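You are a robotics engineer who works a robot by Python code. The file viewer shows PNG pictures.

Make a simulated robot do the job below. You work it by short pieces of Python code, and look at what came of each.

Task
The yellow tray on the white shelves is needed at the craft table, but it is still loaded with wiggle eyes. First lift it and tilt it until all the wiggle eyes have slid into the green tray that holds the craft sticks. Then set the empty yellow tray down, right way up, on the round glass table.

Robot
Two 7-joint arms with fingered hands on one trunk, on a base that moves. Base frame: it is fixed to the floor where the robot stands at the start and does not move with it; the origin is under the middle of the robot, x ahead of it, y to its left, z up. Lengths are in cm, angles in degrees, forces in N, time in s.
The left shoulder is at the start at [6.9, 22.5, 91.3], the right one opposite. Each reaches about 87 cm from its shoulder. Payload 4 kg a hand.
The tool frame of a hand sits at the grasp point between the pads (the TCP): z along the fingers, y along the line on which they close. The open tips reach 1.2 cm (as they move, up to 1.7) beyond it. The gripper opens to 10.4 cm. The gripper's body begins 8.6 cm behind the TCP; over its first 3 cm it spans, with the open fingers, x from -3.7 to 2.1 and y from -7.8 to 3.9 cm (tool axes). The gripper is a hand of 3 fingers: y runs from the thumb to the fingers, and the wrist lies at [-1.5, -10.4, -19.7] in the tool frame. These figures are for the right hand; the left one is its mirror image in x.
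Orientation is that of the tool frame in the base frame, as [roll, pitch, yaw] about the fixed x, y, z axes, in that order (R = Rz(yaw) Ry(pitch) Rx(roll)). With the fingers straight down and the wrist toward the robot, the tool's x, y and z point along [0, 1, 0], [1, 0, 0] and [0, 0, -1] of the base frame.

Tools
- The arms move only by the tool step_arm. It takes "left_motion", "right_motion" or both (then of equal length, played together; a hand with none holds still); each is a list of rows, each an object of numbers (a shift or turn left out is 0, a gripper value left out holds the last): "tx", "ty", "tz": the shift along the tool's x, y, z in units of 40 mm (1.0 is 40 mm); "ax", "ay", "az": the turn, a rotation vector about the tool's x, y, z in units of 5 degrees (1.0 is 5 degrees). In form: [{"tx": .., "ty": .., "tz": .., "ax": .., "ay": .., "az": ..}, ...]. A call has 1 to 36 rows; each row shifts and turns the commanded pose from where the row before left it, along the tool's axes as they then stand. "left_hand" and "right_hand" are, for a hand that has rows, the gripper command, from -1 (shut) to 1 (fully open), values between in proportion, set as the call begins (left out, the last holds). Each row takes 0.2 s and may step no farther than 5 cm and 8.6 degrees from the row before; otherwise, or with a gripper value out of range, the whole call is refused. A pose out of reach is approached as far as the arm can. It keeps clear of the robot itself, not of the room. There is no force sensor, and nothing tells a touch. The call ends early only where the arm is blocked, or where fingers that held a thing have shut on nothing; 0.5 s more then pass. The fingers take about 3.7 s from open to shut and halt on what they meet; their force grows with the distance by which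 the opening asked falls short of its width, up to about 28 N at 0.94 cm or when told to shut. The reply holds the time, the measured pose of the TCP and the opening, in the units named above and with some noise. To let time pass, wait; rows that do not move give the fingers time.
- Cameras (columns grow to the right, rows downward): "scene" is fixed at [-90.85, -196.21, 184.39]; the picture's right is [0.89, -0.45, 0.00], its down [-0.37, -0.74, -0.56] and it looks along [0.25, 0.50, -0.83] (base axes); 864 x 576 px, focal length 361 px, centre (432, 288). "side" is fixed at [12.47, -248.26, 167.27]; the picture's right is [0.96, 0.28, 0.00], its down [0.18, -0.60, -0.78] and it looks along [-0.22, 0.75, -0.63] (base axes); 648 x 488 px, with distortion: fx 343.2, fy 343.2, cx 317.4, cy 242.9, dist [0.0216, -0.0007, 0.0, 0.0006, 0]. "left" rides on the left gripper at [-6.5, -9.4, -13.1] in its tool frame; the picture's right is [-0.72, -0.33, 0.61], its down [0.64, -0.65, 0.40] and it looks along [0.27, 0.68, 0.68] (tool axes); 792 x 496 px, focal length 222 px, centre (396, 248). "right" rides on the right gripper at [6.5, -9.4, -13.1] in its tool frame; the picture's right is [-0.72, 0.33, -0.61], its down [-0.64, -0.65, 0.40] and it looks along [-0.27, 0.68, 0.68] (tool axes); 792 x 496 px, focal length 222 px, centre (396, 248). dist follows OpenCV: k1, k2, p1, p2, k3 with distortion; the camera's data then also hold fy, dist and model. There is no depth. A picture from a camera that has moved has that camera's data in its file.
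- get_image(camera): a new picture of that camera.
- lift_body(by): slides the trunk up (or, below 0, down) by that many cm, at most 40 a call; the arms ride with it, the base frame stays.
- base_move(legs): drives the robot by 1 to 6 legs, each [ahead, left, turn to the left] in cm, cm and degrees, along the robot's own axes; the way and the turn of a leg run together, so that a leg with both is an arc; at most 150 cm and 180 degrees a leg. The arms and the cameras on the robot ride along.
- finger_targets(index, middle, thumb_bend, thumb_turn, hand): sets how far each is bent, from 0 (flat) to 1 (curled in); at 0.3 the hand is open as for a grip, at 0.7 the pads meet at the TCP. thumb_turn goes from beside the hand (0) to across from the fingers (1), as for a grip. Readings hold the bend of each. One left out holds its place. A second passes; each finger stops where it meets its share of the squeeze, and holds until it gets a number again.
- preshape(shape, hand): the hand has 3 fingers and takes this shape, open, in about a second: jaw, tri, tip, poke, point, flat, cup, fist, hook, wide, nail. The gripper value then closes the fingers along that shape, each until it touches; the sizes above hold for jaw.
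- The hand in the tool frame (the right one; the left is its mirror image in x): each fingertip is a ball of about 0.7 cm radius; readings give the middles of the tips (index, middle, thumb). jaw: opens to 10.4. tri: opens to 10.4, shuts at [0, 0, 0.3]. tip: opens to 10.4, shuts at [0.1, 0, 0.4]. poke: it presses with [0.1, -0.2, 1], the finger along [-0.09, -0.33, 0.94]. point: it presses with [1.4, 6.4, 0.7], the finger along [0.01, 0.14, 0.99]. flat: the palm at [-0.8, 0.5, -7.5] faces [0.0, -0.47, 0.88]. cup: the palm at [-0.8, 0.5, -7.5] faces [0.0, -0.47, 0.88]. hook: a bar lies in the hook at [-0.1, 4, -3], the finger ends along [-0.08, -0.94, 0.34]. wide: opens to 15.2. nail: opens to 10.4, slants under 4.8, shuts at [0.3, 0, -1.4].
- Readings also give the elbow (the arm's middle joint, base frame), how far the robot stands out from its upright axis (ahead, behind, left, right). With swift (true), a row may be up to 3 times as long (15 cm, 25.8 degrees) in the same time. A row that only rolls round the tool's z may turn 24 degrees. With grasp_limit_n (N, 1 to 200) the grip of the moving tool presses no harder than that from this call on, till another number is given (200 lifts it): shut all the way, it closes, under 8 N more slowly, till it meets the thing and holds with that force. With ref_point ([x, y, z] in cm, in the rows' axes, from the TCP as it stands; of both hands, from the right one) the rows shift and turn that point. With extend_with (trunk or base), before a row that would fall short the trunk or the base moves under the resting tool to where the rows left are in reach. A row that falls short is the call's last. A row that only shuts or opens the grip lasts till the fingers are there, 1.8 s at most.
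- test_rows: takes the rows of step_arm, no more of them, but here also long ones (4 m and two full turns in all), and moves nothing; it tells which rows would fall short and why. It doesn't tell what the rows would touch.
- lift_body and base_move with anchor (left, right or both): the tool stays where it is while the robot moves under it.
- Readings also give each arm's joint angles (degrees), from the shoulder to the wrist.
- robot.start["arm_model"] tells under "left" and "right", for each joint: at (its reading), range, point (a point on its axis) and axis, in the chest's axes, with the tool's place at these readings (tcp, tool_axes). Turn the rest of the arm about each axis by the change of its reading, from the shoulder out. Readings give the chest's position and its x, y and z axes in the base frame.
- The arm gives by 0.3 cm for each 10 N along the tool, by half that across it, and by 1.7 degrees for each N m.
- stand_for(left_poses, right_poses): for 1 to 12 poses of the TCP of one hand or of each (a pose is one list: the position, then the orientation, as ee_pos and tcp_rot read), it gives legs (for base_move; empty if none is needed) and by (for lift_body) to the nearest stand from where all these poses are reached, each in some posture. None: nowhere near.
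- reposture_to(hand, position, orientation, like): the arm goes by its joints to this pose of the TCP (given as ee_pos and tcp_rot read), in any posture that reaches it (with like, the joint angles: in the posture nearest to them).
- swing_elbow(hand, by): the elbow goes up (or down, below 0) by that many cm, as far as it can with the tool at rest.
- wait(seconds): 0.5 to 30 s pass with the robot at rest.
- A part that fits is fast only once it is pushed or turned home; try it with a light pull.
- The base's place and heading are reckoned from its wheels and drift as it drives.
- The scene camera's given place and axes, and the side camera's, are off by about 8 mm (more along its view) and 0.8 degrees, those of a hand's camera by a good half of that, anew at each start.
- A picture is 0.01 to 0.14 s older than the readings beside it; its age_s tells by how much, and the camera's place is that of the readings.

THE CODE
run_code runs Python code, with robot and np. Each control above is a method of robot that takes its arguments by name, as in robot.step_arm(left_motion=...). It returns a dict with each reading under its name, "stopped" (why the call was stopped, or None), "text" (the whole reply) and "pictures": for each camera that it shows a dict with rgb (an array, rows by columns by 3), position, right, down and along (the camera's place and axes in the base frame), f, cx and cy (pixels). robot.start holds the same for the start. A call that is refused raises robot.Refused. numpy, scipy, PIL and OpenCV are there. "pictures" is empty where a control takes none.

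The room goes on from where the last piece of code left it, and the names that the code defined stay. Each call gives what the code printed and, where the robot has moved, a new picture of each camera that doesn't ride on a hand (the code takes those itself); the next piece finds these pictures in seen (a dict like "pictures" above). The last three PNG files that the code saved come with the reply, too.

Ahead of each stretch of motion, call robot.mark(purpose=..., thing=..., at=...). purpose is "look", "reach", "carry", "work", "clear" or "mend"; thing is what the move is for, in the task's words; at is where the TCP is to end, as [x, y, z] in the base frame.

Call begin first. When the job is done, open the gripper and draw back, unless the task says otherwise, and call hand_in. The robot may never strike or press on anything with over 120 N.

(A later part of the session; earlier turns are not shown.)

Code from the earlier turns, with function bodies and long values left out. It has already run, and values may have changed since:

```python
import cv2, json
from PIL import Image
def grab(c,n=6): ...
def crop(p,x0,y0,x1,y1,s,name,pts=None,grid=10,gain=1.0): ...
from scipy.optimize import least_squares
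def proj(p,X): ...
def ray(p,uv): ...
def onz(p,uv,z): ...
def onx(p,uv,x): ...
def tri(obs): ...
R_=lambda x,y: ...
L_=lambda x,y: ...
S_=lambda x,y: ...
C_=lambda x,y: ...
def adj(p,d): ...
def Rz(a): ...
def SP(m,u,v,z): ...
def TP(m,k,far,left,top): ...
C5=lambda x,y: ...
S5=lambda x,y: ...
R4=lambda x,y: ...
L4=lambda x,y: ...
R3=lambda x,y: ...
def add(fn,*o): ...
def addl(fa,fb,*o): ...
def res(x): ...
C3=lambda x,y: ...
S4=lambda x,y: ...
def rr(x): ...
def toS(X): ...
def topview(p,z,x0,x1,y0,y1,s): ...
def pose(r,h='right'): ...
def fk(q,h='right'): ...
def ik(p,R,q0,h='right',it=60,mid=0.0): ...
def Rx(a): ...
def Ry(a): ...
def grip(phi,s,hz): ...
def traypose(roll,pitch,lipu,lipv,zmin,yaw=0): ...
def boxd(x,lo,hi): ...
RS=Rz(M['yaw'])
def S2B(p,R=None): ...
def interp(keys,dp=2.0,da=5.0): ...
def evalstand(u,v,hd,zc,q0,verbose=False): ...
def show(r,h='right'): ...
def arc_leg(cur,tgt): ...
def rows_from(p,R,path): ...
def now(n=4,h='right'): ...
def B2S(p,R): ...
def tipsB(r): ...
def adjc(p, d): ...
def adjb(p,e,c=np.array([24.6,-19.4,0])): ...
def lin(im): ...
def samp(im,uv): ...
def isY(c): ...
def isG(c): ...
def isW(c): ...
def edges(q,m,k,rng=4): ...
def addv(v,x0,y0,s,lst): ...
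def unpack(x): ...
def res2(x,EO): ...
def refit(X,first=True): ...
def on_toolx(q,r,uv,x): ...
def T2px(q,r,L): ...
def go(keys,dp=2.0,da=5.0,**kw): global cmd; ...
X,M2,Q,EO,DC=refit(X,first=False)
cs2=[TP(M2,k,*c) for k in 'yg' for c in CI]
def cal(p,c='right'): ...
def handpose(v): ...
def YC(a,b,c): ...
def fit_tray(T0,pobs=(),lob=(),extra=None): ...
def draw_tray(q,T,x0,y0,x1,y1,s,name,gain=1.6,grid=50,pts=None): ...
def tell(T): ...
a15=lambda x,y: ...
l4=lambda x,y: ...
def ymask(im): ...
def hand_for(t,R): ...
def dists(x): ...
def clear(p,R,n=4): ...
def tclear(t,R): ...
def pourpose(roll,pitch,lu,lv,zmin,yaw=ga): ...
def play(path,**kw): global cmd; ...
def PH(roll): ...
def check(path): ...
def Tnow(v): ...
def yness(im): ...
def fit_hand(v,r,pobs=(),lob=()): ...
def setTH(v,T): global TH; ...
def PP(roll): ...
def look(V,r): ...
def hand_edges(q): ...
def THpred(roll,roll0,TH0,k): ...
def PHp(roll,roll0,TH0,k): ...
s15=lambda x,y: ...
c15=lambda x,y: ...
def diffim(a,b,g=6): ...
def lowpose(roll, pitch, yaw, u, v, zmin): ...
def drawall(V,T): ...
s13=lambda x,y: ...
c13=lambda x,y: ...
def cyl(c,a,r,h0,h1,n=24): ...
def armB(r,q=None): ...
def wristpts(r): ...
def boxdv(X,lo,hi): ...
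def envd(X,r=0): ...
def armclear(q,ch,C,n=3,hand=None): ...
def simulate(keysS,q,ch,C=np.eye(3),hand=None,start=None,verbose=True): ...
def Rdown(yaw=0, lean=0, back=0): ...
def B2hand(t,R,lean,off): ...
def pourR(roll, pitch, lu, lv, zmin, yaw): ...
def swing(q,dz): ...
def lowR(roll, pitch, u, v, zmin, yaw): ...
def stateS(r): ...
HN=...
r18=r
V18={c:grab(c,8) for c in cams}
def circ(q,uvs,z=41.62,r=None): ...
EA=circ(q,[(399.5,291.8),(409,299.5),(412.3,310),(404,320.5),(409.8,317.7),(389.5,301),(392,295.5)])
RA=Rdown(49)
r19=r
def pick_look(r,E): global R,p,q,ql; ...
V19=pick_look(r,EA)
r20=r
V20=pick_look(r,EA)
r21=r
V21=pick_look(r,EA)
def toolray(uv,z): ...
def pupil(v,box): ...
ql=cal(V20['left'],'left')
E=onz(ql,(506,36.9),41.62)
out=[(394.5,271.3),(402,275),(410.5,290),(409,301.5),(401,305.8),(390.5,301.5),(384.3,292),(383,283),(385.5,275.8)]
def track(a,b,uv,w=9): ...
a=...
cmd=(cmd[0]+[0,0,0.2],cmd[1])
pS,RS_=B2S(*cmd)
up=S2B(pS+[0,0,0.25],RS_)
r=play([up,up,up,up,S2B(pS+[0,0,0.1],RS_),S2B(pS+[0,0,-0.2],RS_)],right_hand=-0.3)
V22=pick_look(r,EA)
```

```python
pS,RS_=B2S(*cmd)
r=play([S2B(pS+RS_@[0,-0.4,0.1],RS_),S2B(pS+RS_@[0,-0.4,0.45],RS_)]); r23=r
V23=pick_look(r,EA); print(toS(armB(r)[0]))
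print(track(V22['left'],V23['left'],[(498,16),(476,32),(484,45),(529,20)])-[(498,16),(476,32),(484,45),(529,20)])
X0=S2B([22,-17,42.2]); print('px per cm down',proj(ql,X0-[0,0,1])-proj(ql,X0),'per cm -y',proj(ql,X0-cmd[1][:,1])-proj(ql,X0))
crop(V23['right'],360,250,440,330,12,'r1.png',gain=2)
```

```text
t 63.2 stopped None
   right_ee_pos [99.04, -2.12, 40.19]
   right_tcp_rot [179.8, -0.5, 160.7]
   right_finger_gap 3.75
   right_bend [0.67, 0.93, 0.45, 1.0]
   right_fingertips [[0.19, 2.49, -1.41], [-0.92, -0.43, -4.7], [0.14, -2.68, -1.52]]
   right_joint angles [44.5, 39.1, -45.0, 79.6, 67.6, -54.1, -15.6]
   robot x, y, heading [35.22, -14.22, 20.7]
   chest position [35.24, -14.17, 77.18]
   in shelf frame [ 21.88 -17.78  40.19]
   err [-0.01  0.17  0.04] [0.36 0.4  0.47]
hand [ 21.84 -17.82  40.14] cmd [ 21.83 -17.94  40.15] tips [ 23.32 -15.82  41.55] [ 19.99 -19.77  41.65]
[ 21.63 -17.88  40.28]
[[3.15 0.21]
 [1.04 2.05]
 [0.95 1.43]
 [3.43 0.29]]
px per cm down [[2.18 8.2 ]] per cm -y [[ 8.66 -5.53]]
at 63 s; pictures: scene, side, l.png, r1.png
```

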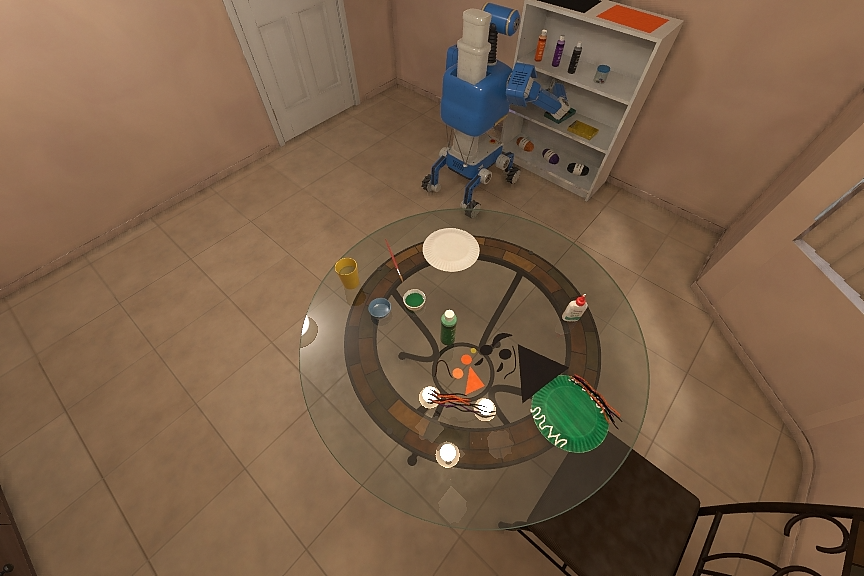

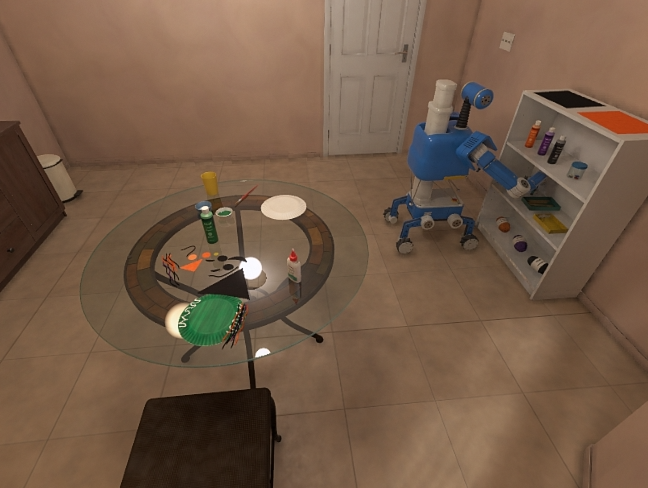

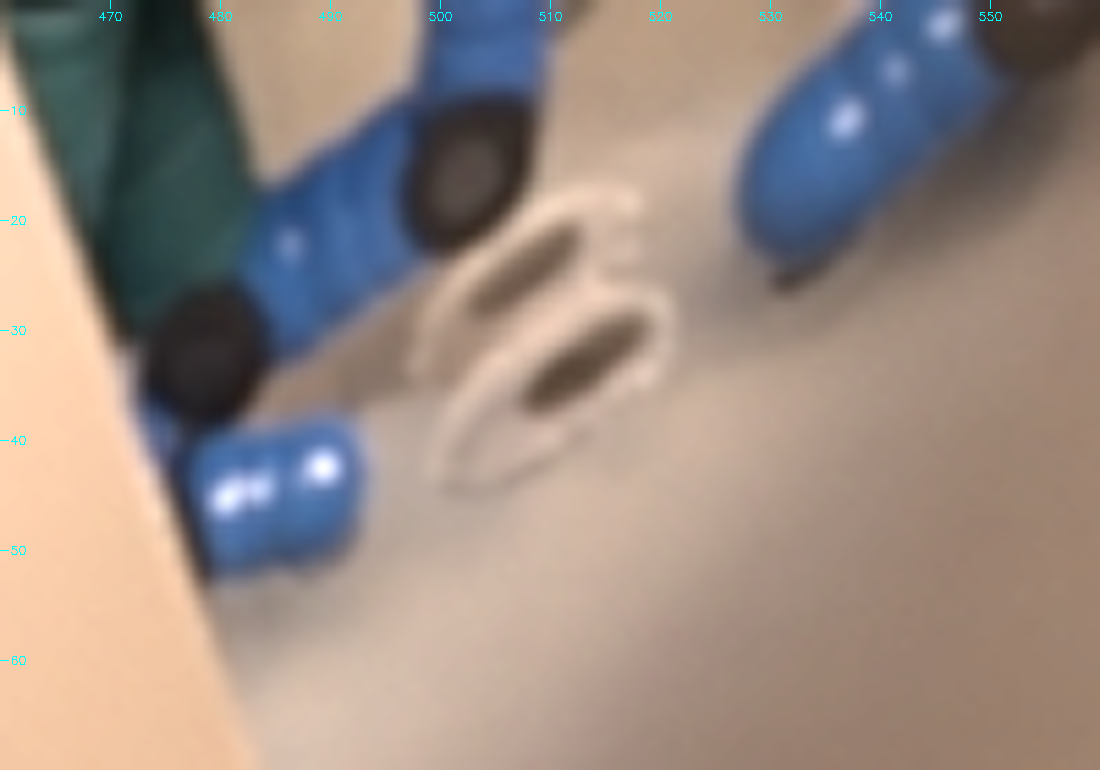

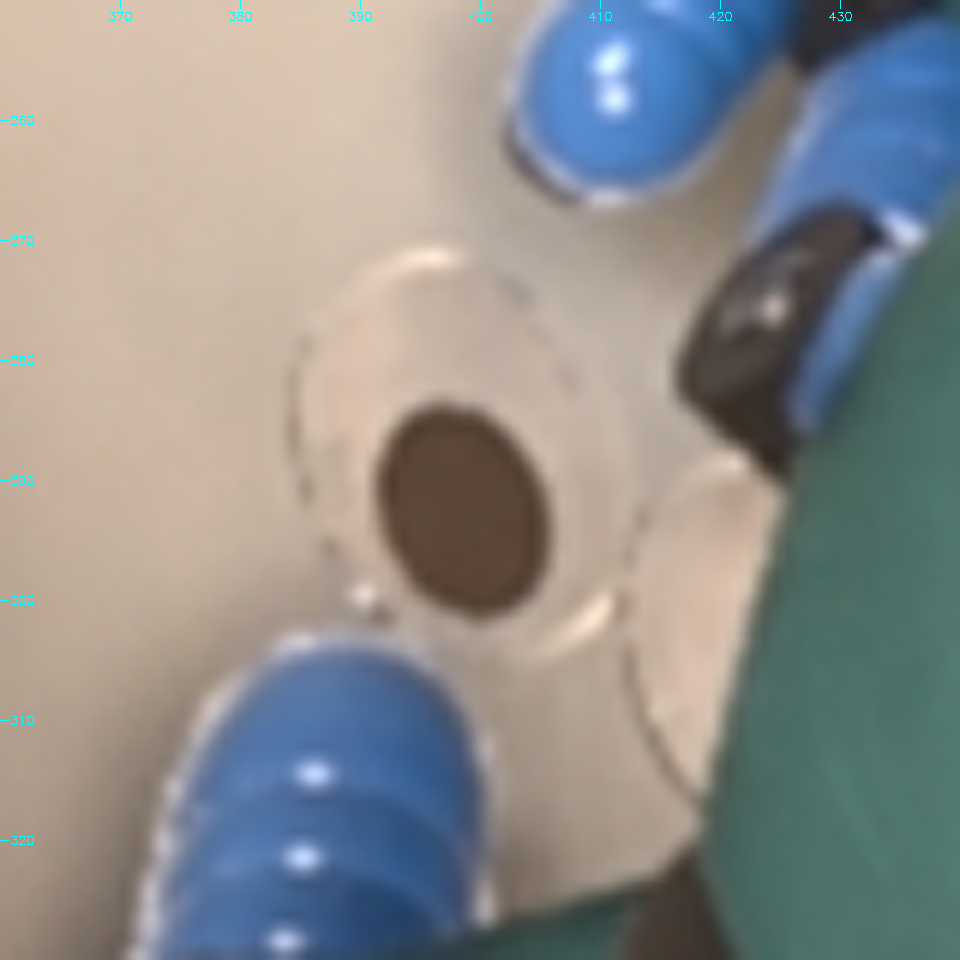

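```python
pS,RS_=B2S(*cmd)
r=play([S2B(pS+RS_@[-0.1,0,0.25],RS_)]); r24=r
V24=pick_look(r,EA); print(toS(armB(r)[0]))
P_=[(502,16),(479,32),(488,45),(532,20)]; print(track(V23['left'],V24['left'],P_)-P_)
P_=[(411,262),(388,308),(366,346),(424,277),(398,292)]; print(track(V23['right'],V24['right'],P_)-P_)
crop(V24['right'],360,250,440,330,12,'r1.png',gain=2)
```

```text
t 63.8 stopped None
   right_ee_pos [99.07, -2.1, 40.18]
   right_tcp_rot [179.6, -0.4, 160.6]
   right_finger_gap 3.64
   right_bend [0.68, 0.93, 0.46, 1.0]
   right_fingertips [[0.19, 2.49, -1.41], [-0.92, -0.43, -4.7], [0.14, -2.6, -1.51]]
   right_joint angles [44.4, 39.0, -45.0, 79.5, 67.7, -53.8, -15.8]
   robot x, y, heading [35.22, -14.22, 20.7]
   chest position [35.16, -14.2, 77.18]
   in shelf frame [ 21.92 -17.77  40.18]
   err [-0.08  0.23  0.28] [0.51 0.24 0.37]
hand [ 21.87 -17.81  40.18] cmd [ 21.91 -18.01  39.9 ] tips [ 23.35 -15.81  41.61] [ 20.07 -19.71  41.67]
[ 21.59 -17.79  40.24]
[[-0.02  0.23]
 [ 0.02  0.13]
 [ 0.22 -0.06]
 [-0.54  0.24]]
[[-0.35  0.21]
 [ 0.26 -0.26]
 [ 0.15 -0.18]
 [ 0.    0.  ]
 [-0.13  0.01]]
at 64 s; pictures: scene, side, l.png, r1.png
```

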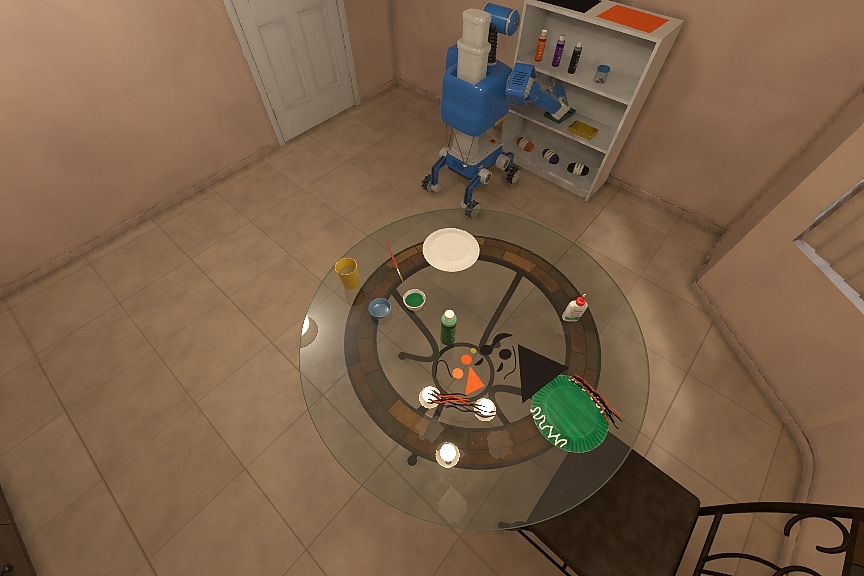

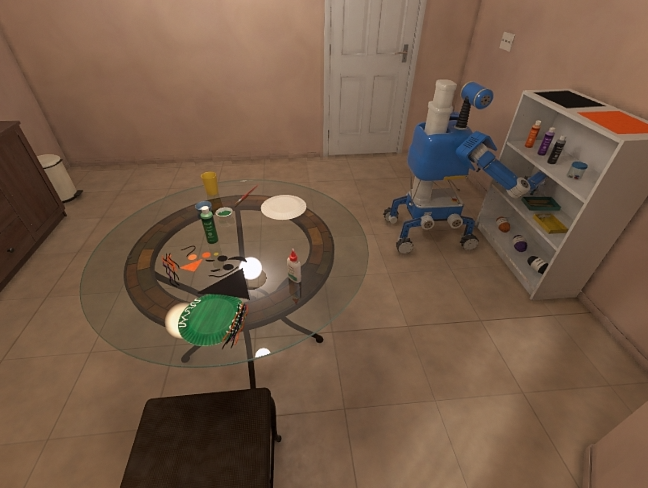

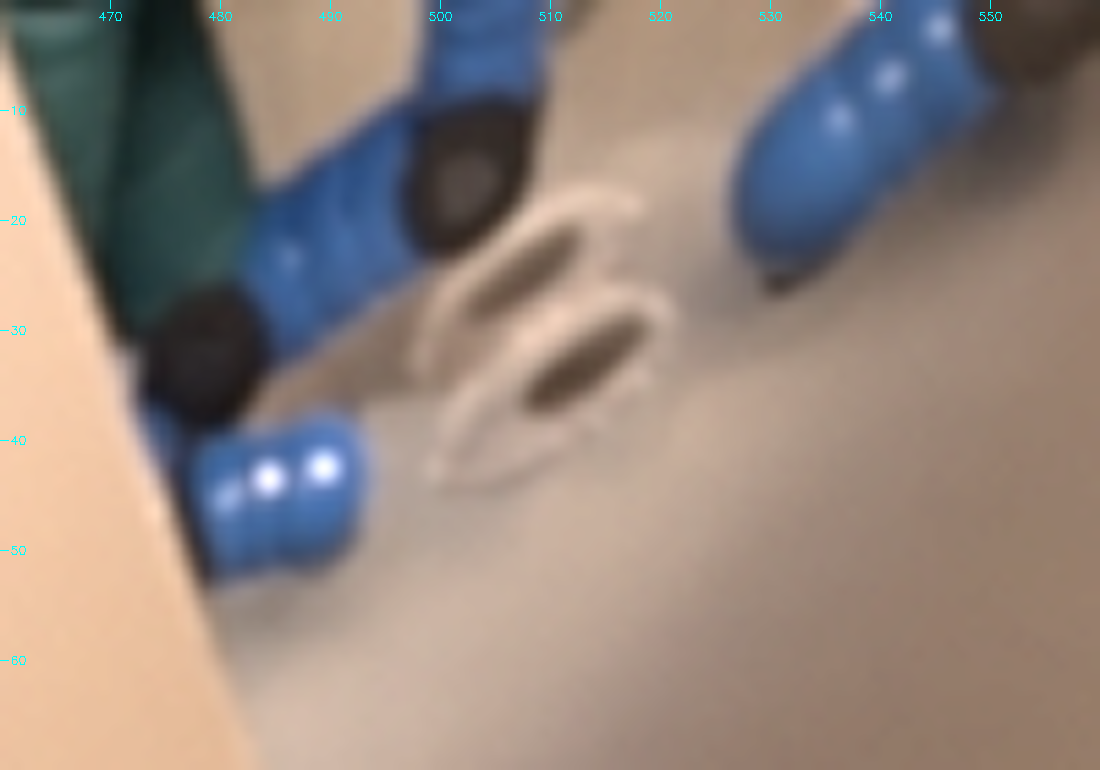

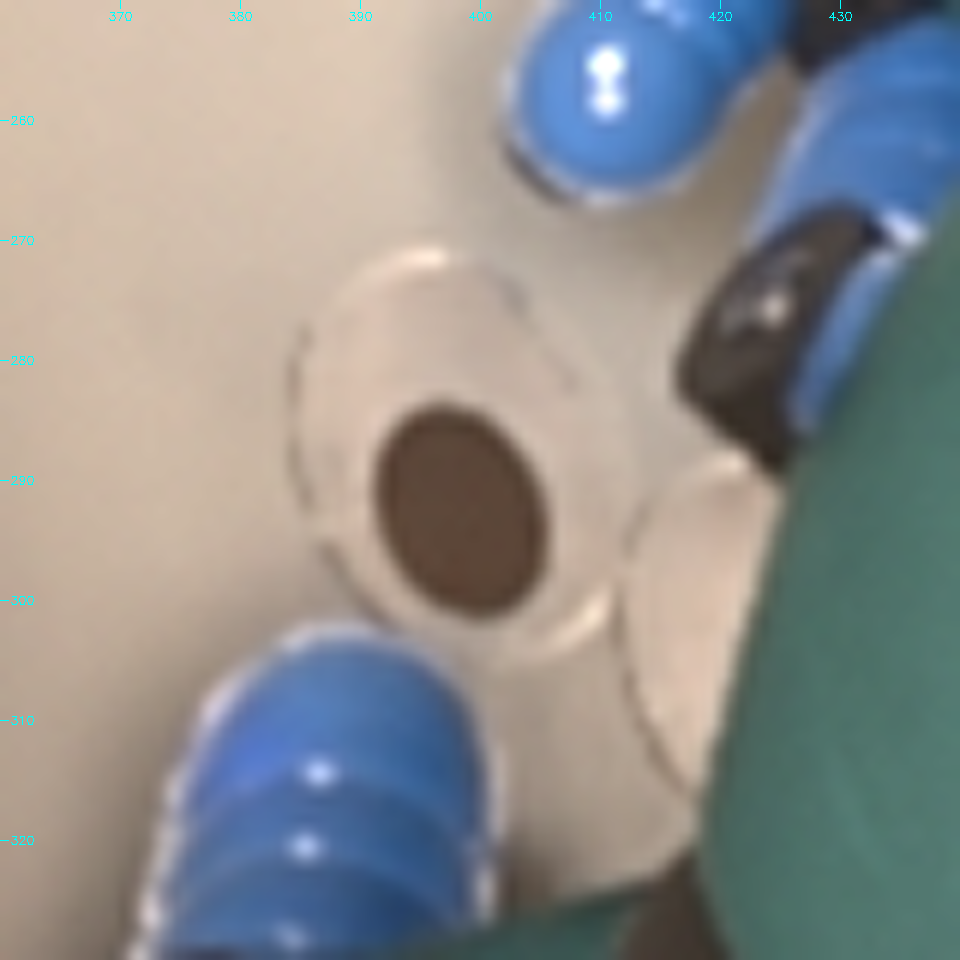

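```python
pS,RS_=B2S(*cmd)
k=S2B(pS+RS_@[-0.15,0.05,-0.12],RS_)
rows=rows_from(*cmd,[k])+[{}]; cmd=k
r=robot.step_arm(right_motion=rows,right_hand=-1,grasp_limit_n=5); show(r); r25=r
V25=pick_look(r,EA); print(toS(armB(r)[0]))
crop(V25['right'],360,250,440,330,12,'r1.png',gain=2)
```

```text
t 64.8 stopped None
   right_ee_pos [99.2, -2.01, 40.01]
   right_tcp_rot [179.7, -0.3, 160.6]
   right_finger_gap 2.55
   right_bend [0.73, 0.93, 0.5, 1.0]
   right_fingertips [[0.27, 1.59, -1.39], [-0.91, -0.35, -4.73], [0.22, -2.31, -1.49]]
   right_joint angles [44.7, 38.9, -45.0, 79.0, 67.8, -54.0, -16.1]
   robot x, y, heading [35.22, -14.22, 20.7]
   chest position [35.18, -14.19, 77.17]
   in shelf frame [ 22.07 -17.73  40.01]
hand [ 22.05 -17.81  40.04] cmd [ 22.05 -18.07  40.02] tips [ 22.88 -16.45  41.44] [ 20.38 -19.44  41.51]
[ 21.8  -17.92  40.26]
at 65 s; pictures: scene, side, l.png, r1.png
```

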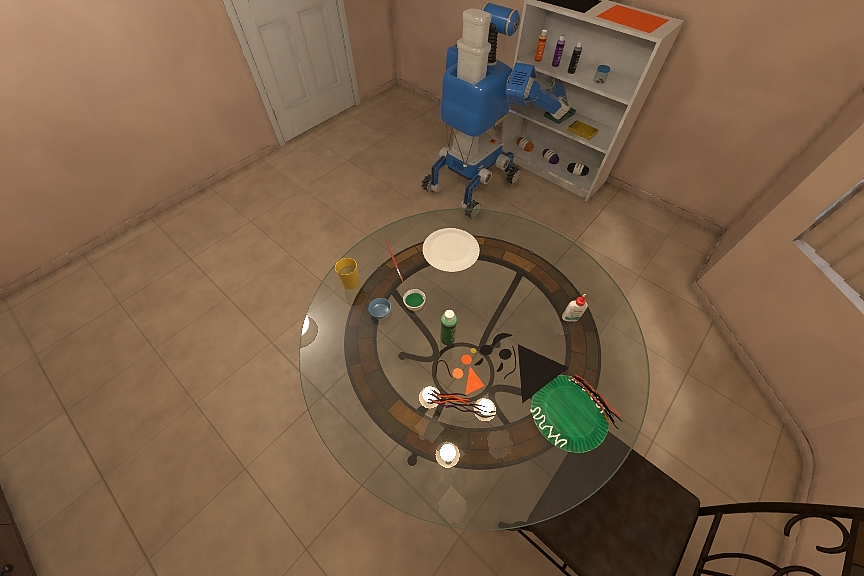

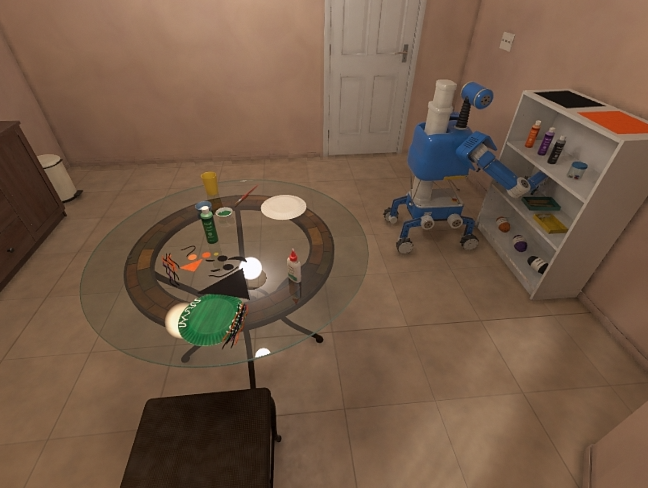

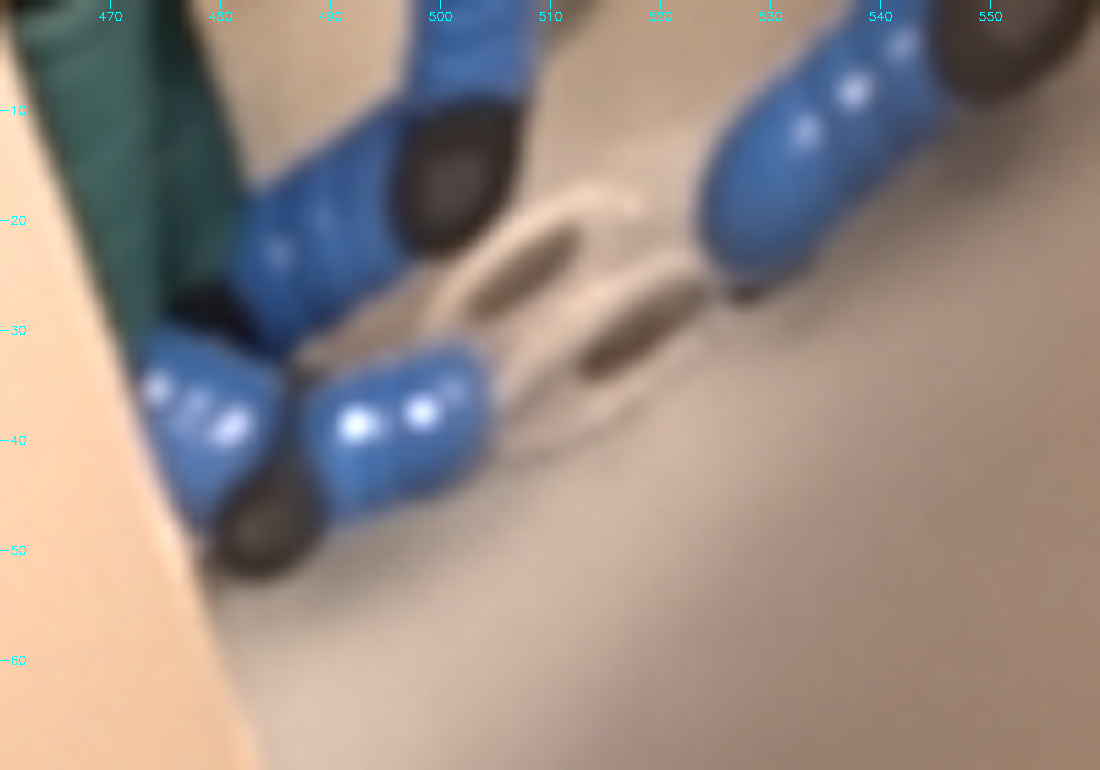

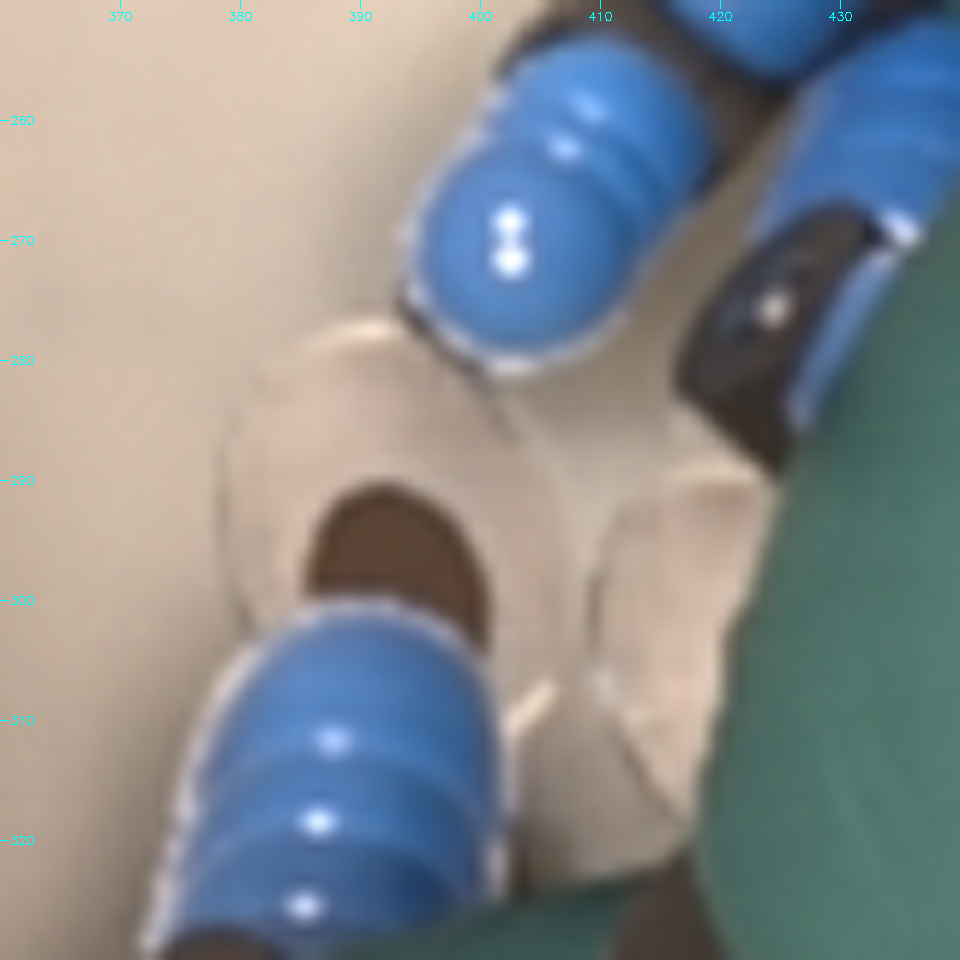

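```python
pS,RS_=B2S(*cmd)
robot.mark(purpose='mend',thing='first spilled wiggle eye, back into the yellow tray',at=[float(v) for v in S2B([9.6,-56,40.9])])
r=go([S2B(pS+[0,0,3.2],RS_)],dp=0.81); r26=r
V26=pick_look(r,EA); print(armclear(*stateS(r),3,HN))
ks=[(np.array([17,-22,44.4]),Rdown(47)),(np.array([11,-38,44.6]),Rdown(45)),(np.array([9.6,-55,44.5]),Rdown(45))]
_,w=simulate(ks,*stateS(r),HN); print(w)
print(robot.test_rows(right_motion=rows_from(*cmd,[S2B(*k) for k in ks]))['text'])
```

```text
t 66.7 stopped stopped in row 4 (right hand): the held thing left the tool; the commanded pose is now the measured one
   right_ee_pos [99.08, -2.34, 43.11]
   right_tcp_rot [179.9, -0.3, 160.6]
   right_finger_gap 0.0
   right_bend [0.76, 0.93, 0.5, 1.0]
   right_fingertips [[0.43, 0.42, -1.34], [-0.89, -0.39, -4.73], [0.18, -1.01, -1.52]]
   right_joint angles [46.1, 40.6, -43.9, 82.2, 68.3, -57.0, -13.7]
   robot x, y, heading [35.22, -14.22, 20.7]
   chest position [35.26, -14.11, 77.26]
   in shelf frame [ 21.84 -17.99  43.11]
   err [-0.23 -0.01 -0.11] [0.19 0.25 0.37]
hand [ 21.92 -17.87  43.16] cmd [ 22.05 -18.07  43.22] tips [ 21.87 -17.28  44.5 ] [ 21.13 -18.53  44.68]
[(1.6, 'mcpM', 'back'), (2.1, 'pipI', 'back'), (2.1, 'pipM', 'back')]
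[ 17.  -22.   44.4] q [ 39.  50. -41.  97.  67. -58.  -7.] e0.000 [(1.4, 'ipT', 'green'), (2.4, 'tipT', 'board'), (2.5, 'tipI', 'board')]
[ 11.  -38.   44.6] q [ 21.  71. -29. 101.  87. -51. -25.] e0.000 [(0.7, 'tipI', 'green'), (0.7, 'tipT', 'green'), (0.9, 'ipT', 'green')]
[  9.6 -55.   44.5] q [ 14.  75. -18.  78. 108. -60. -59.] e0.000 [(0.8, 'tipI', 'green'), (1.9, 'pipM', 'green'), (2.0, 'tipT', 'green')]
(0.7, 'tipI', 'green')
every row is in reach
right fingertips at the last pose, as now bent (base frame): [[100.9, -40.6, 45.6], [101.8, -41.9, 48.9], [100.6, -42.0, 45.7]]
at 67 s; pictures: scene, side, r1.png, l.png
```

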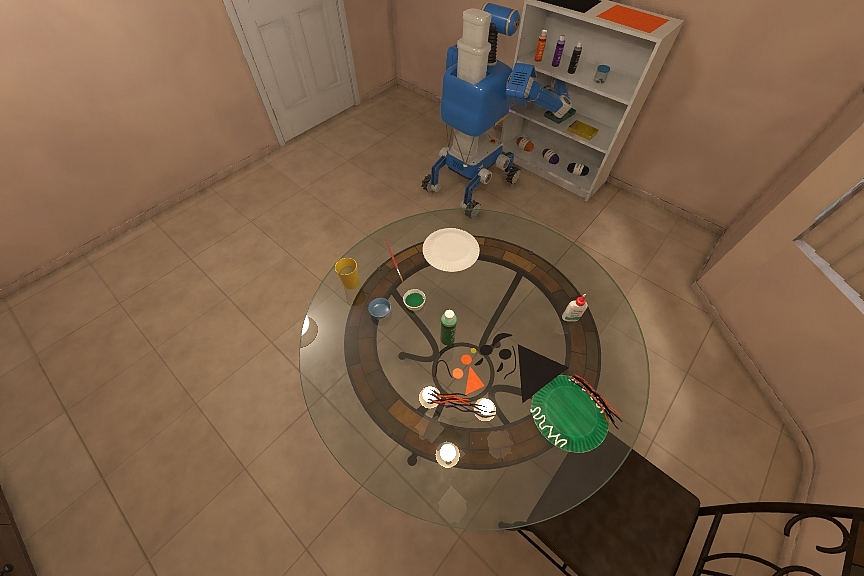

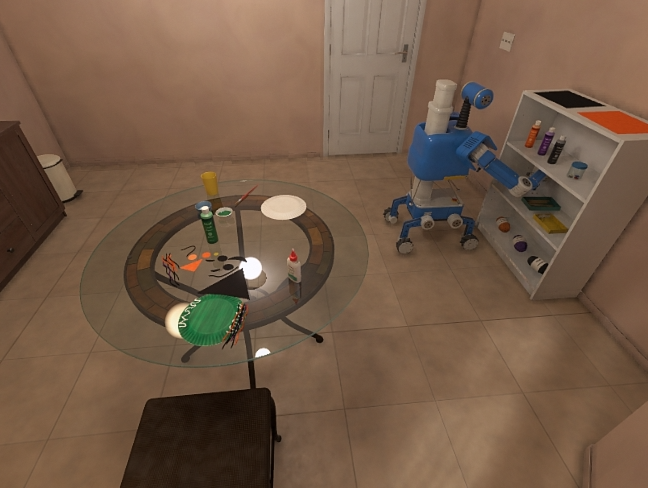

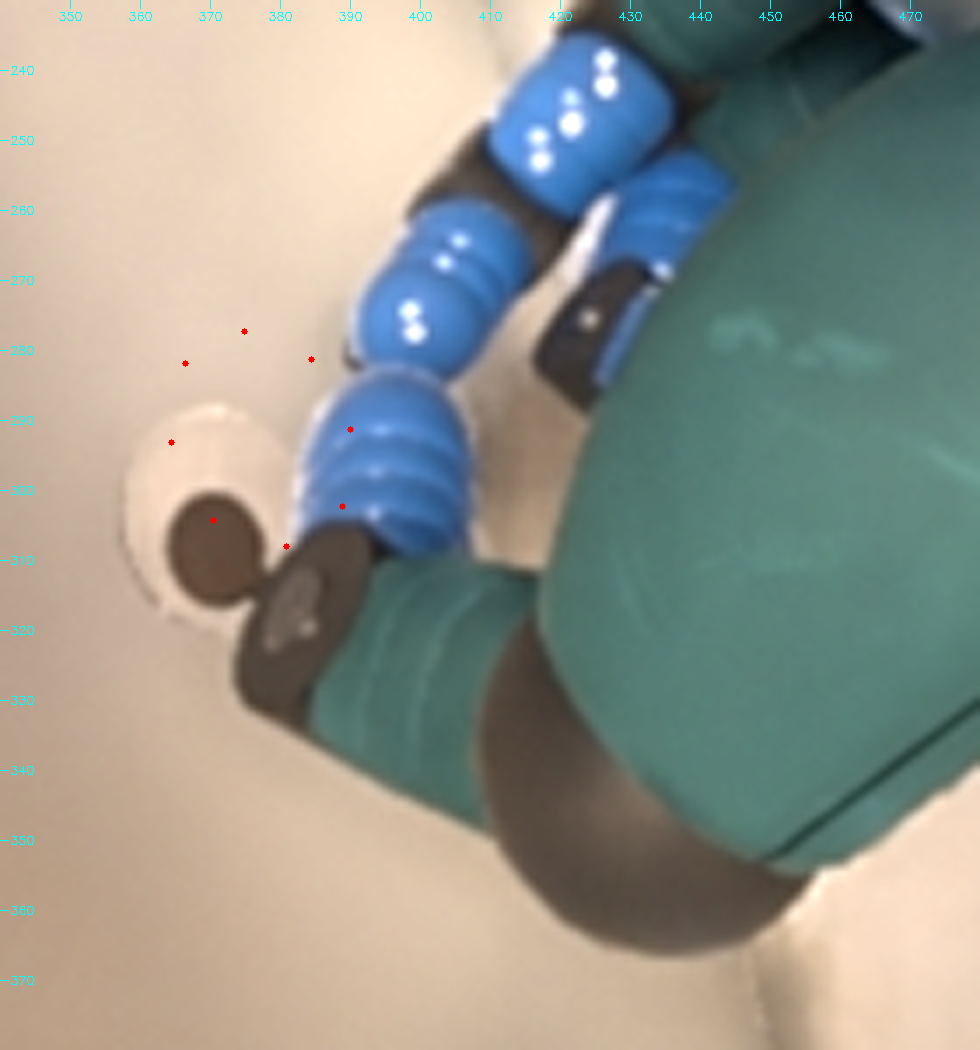

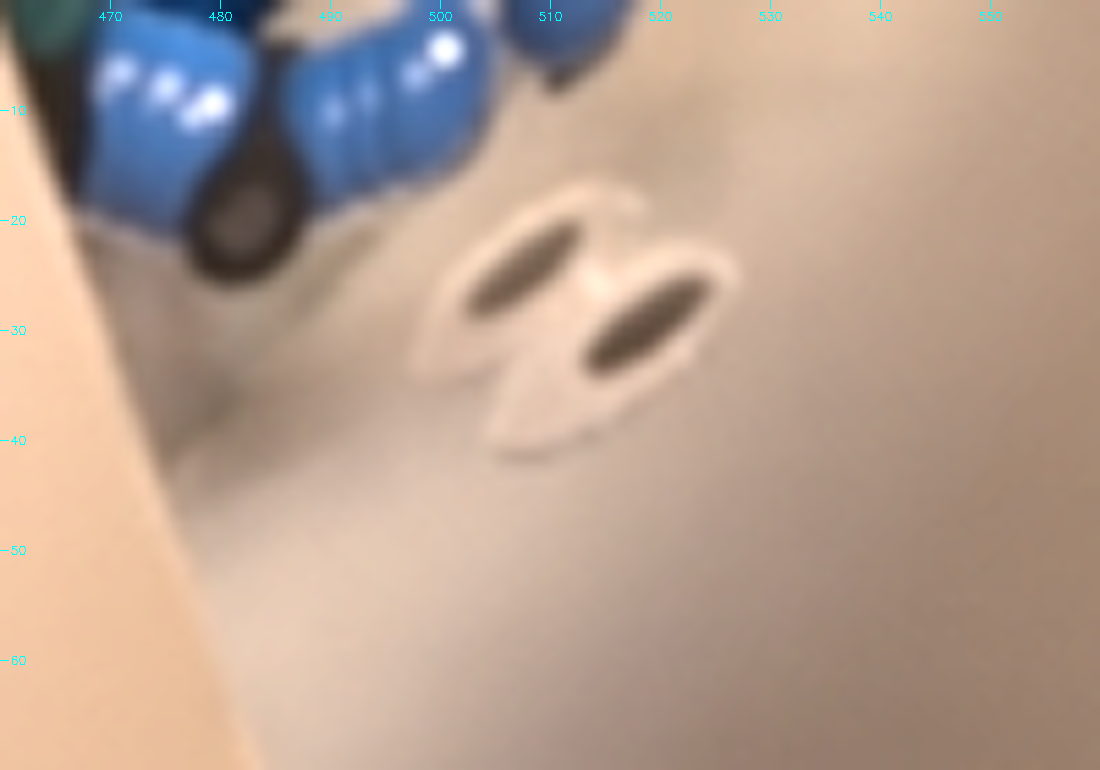

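```python
def fkpose(r): a=armB(r); return a[0],a[1]
print('fk now',toS(fkpose(r26)[0]))
cmd=(fkpose(r26)[0],cmd[1])      # from here on: aim in the joint-based pose
p25,R25=B2S(*fkpose(r25)); tgt=p25+R25@[0.06,-0.5,0]; print(tgt)
RA=B2S(*cmd)[1]
path=[S2B([tgt[0],tgt[1],z],RA) for z in (42.8,42.4,42.0,41.6,41.2,40.9,40.6,40.4,40.27)]
r=play(path,right_hand=-0.33); r27=r; print('fk',toS(fkpose(r)[0]))
V27=pick_look(r,EA); crop(V27['right'],360,250,440,330,12,'r1.png',gain=2)
```

```text
fk now [ 21.76 -17.84  43.26]
[ 21.42 -18.26  40.26]
t 68.8 stopped None
   right_ee_pos [98.99, -2.68, 40.11]
   right_tcp_rot [179.8, -0.3, 160.6]
   right_finger_gap 3.49
   right_bend [0.68, 0.93, 0.48, 1.0]
   right_fingertips [[0.19, 2.4, -1.35], [-0.89, -0.39, -4.73], [0.11, -2.44, -1.56]]
   right_joint angles [44.0, 39.6, -44.5, 80.3, 67.7, -54.4, -15.9]
   robot x, y, heading [35.22, -14.22, 20.7]
   chest position [35.25, -14.12, 77.26]
   in shelf frame [ 21.63 -18.28  40.11]
   err [ 0.2   0.06 -0.16] [0.29 0.22 0.37]
fk [ 21.46 -18.21  40.47]
hand [ 21.59 -18.24  40.26] cmd [ 21.42 -18.26  40.27] tips [ 23.02 -16.31  41.62] [ 19.92 -20.04  41.81]
at 69 s; pictures: scene, side, l.png, r1.png
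```

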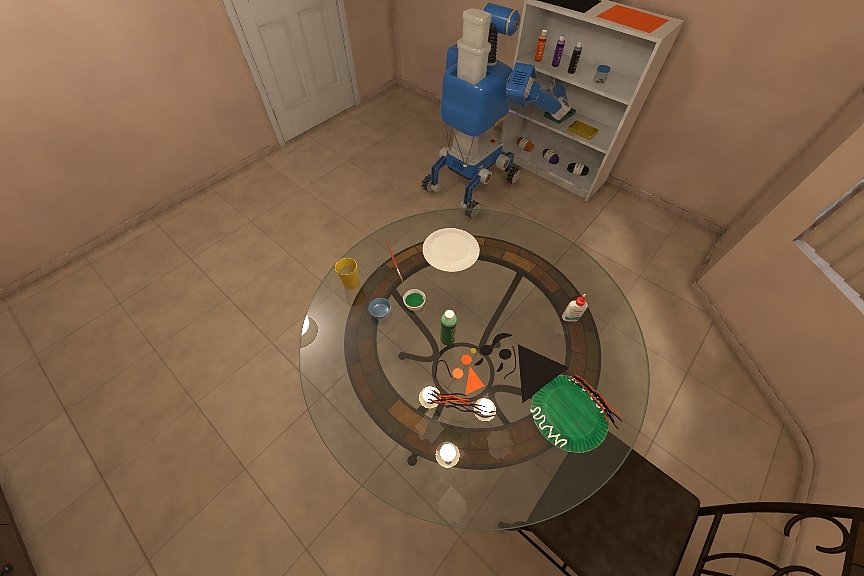

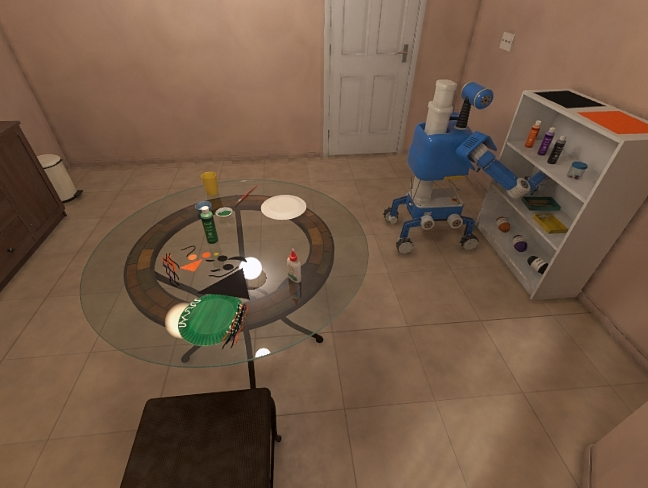

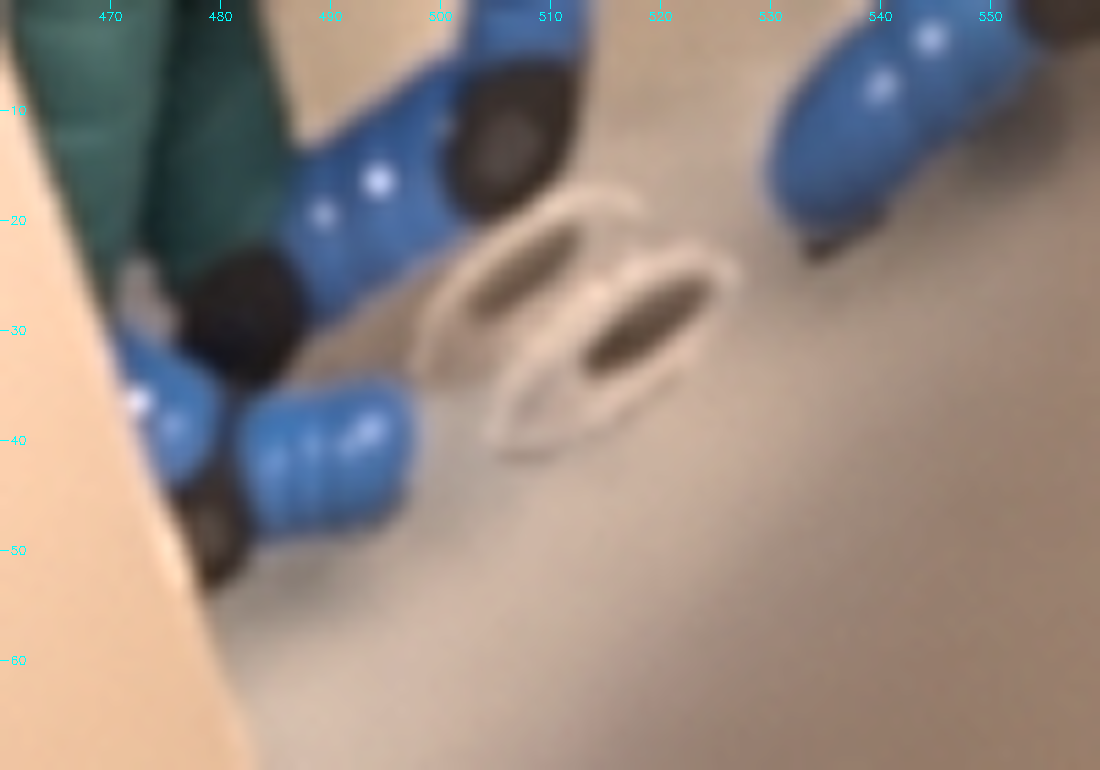

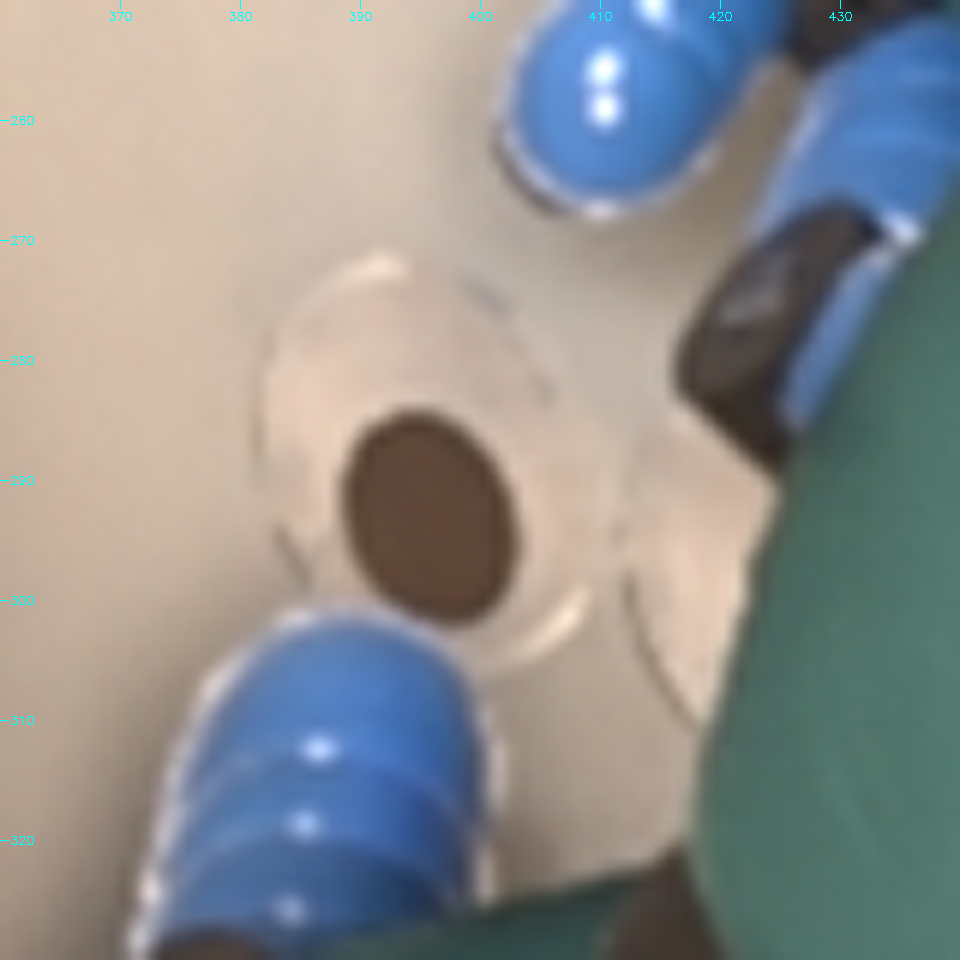

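```python
k=(cmd[0]-[0,0,0.17],cmd[1])
r=play([k]); print('fk',toS(fkpose(r)[0]))
r=robot.step_arm(right_motion=[{}],right_hand=-1,grasp_limit_n=5); show(r)
r=robot.wait(seconds=1.0); show(r); r28=r
V28=pick_look(r,EA); print('fk',toS(fkpose(r)[0]))
crop(V28['right'],360,250,440,330,12,'r1.png',gain=2)
crop(V28['left'],490,8,545,52,20,'l.png',gain=2)
```

```text
t 69.3 stopped None
   right_ee_pos [99.01, -2.66, 40.07]
   right_tcp_rot [179.7, -0.3, 160.6]
   right_finger_gap 3.5
   right_bend [0.69, 0.93, 0.48, 1.0]
   right_fingertips [[0.19, 2.4, -1.35], [-0.89, -0.39, -4.73], [0.11, -2.44, -1.56]]
   right_joint angles [43.9, 39.5, -44.5, 80.0, 67.8, -54.2, -16.1]
   robot x, y, heading [35.22, -14.22, 20.7]
   chest position [35.21, -14.12, 77.27]
   in shelf frame [ 21.66 -18.27  40.07]
   err [ 0.22  0.08 -0.03] [0.38 0.18 0.37]
fk [ 21.47 -18.24  40.34]
t 71.5 stopped None
   right_ee_pos [99.08, -2.87, 40.35]
   right_tcp_rot [179.8, -0.3, 160.6]
   right_finger_gap 1.83
   right_bend [0.74, 0.96, 0.5, 1.0]
   right_fingertips [[0.33, 1.17, -1.38], [-0.89, -0.36, -5.22], [0.18, -2.26, -1.52]]
   right_joint angles [43.9, 39.6, -44.5, 80.2, 67.8, -54.3, -16.0]
   robot x, y, heading [35.22, -14.22, 20.7]
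   chest position [35.34, -14.1, 77.26]
   in shelf frame [ 21.65 -18.49  40.35]
t 72.5 stopped None
   right_ee_pos [99.08, -2.88, 40.35]
   right_tcp_rot [179.9, -0.4, 160.5]
   right_finger_gap 1.83
   right_bend [0.74, 1.0, 0.5, 1.0]
   right_fingertips [[0.33, 1.17, -1.38], [-0.84, -0.15, -5.72], [0.18, -2.26, -1.52]]
   right_joint angles [43.9, 39.6, -44.5, 80.2, 67.7, -54.4, -16.0]
   robot x, y, heading [35.22, -14.22, 20.7]
   chest position [35.34, -14.1, 77.26]
   in shelf frame [ 21.64 -18.5   40.35]
hand [ 21.54 -18.36  40.16] cmd [ 21.42 -18.26  40.1 ] tips [ 22.05 -17.27  41.54] [ 19.93 -19.97  41.67]
fk [ 21.54 -18.32  40.39]
at 72 s; pictures: scene, side, r1.png, l.png
```

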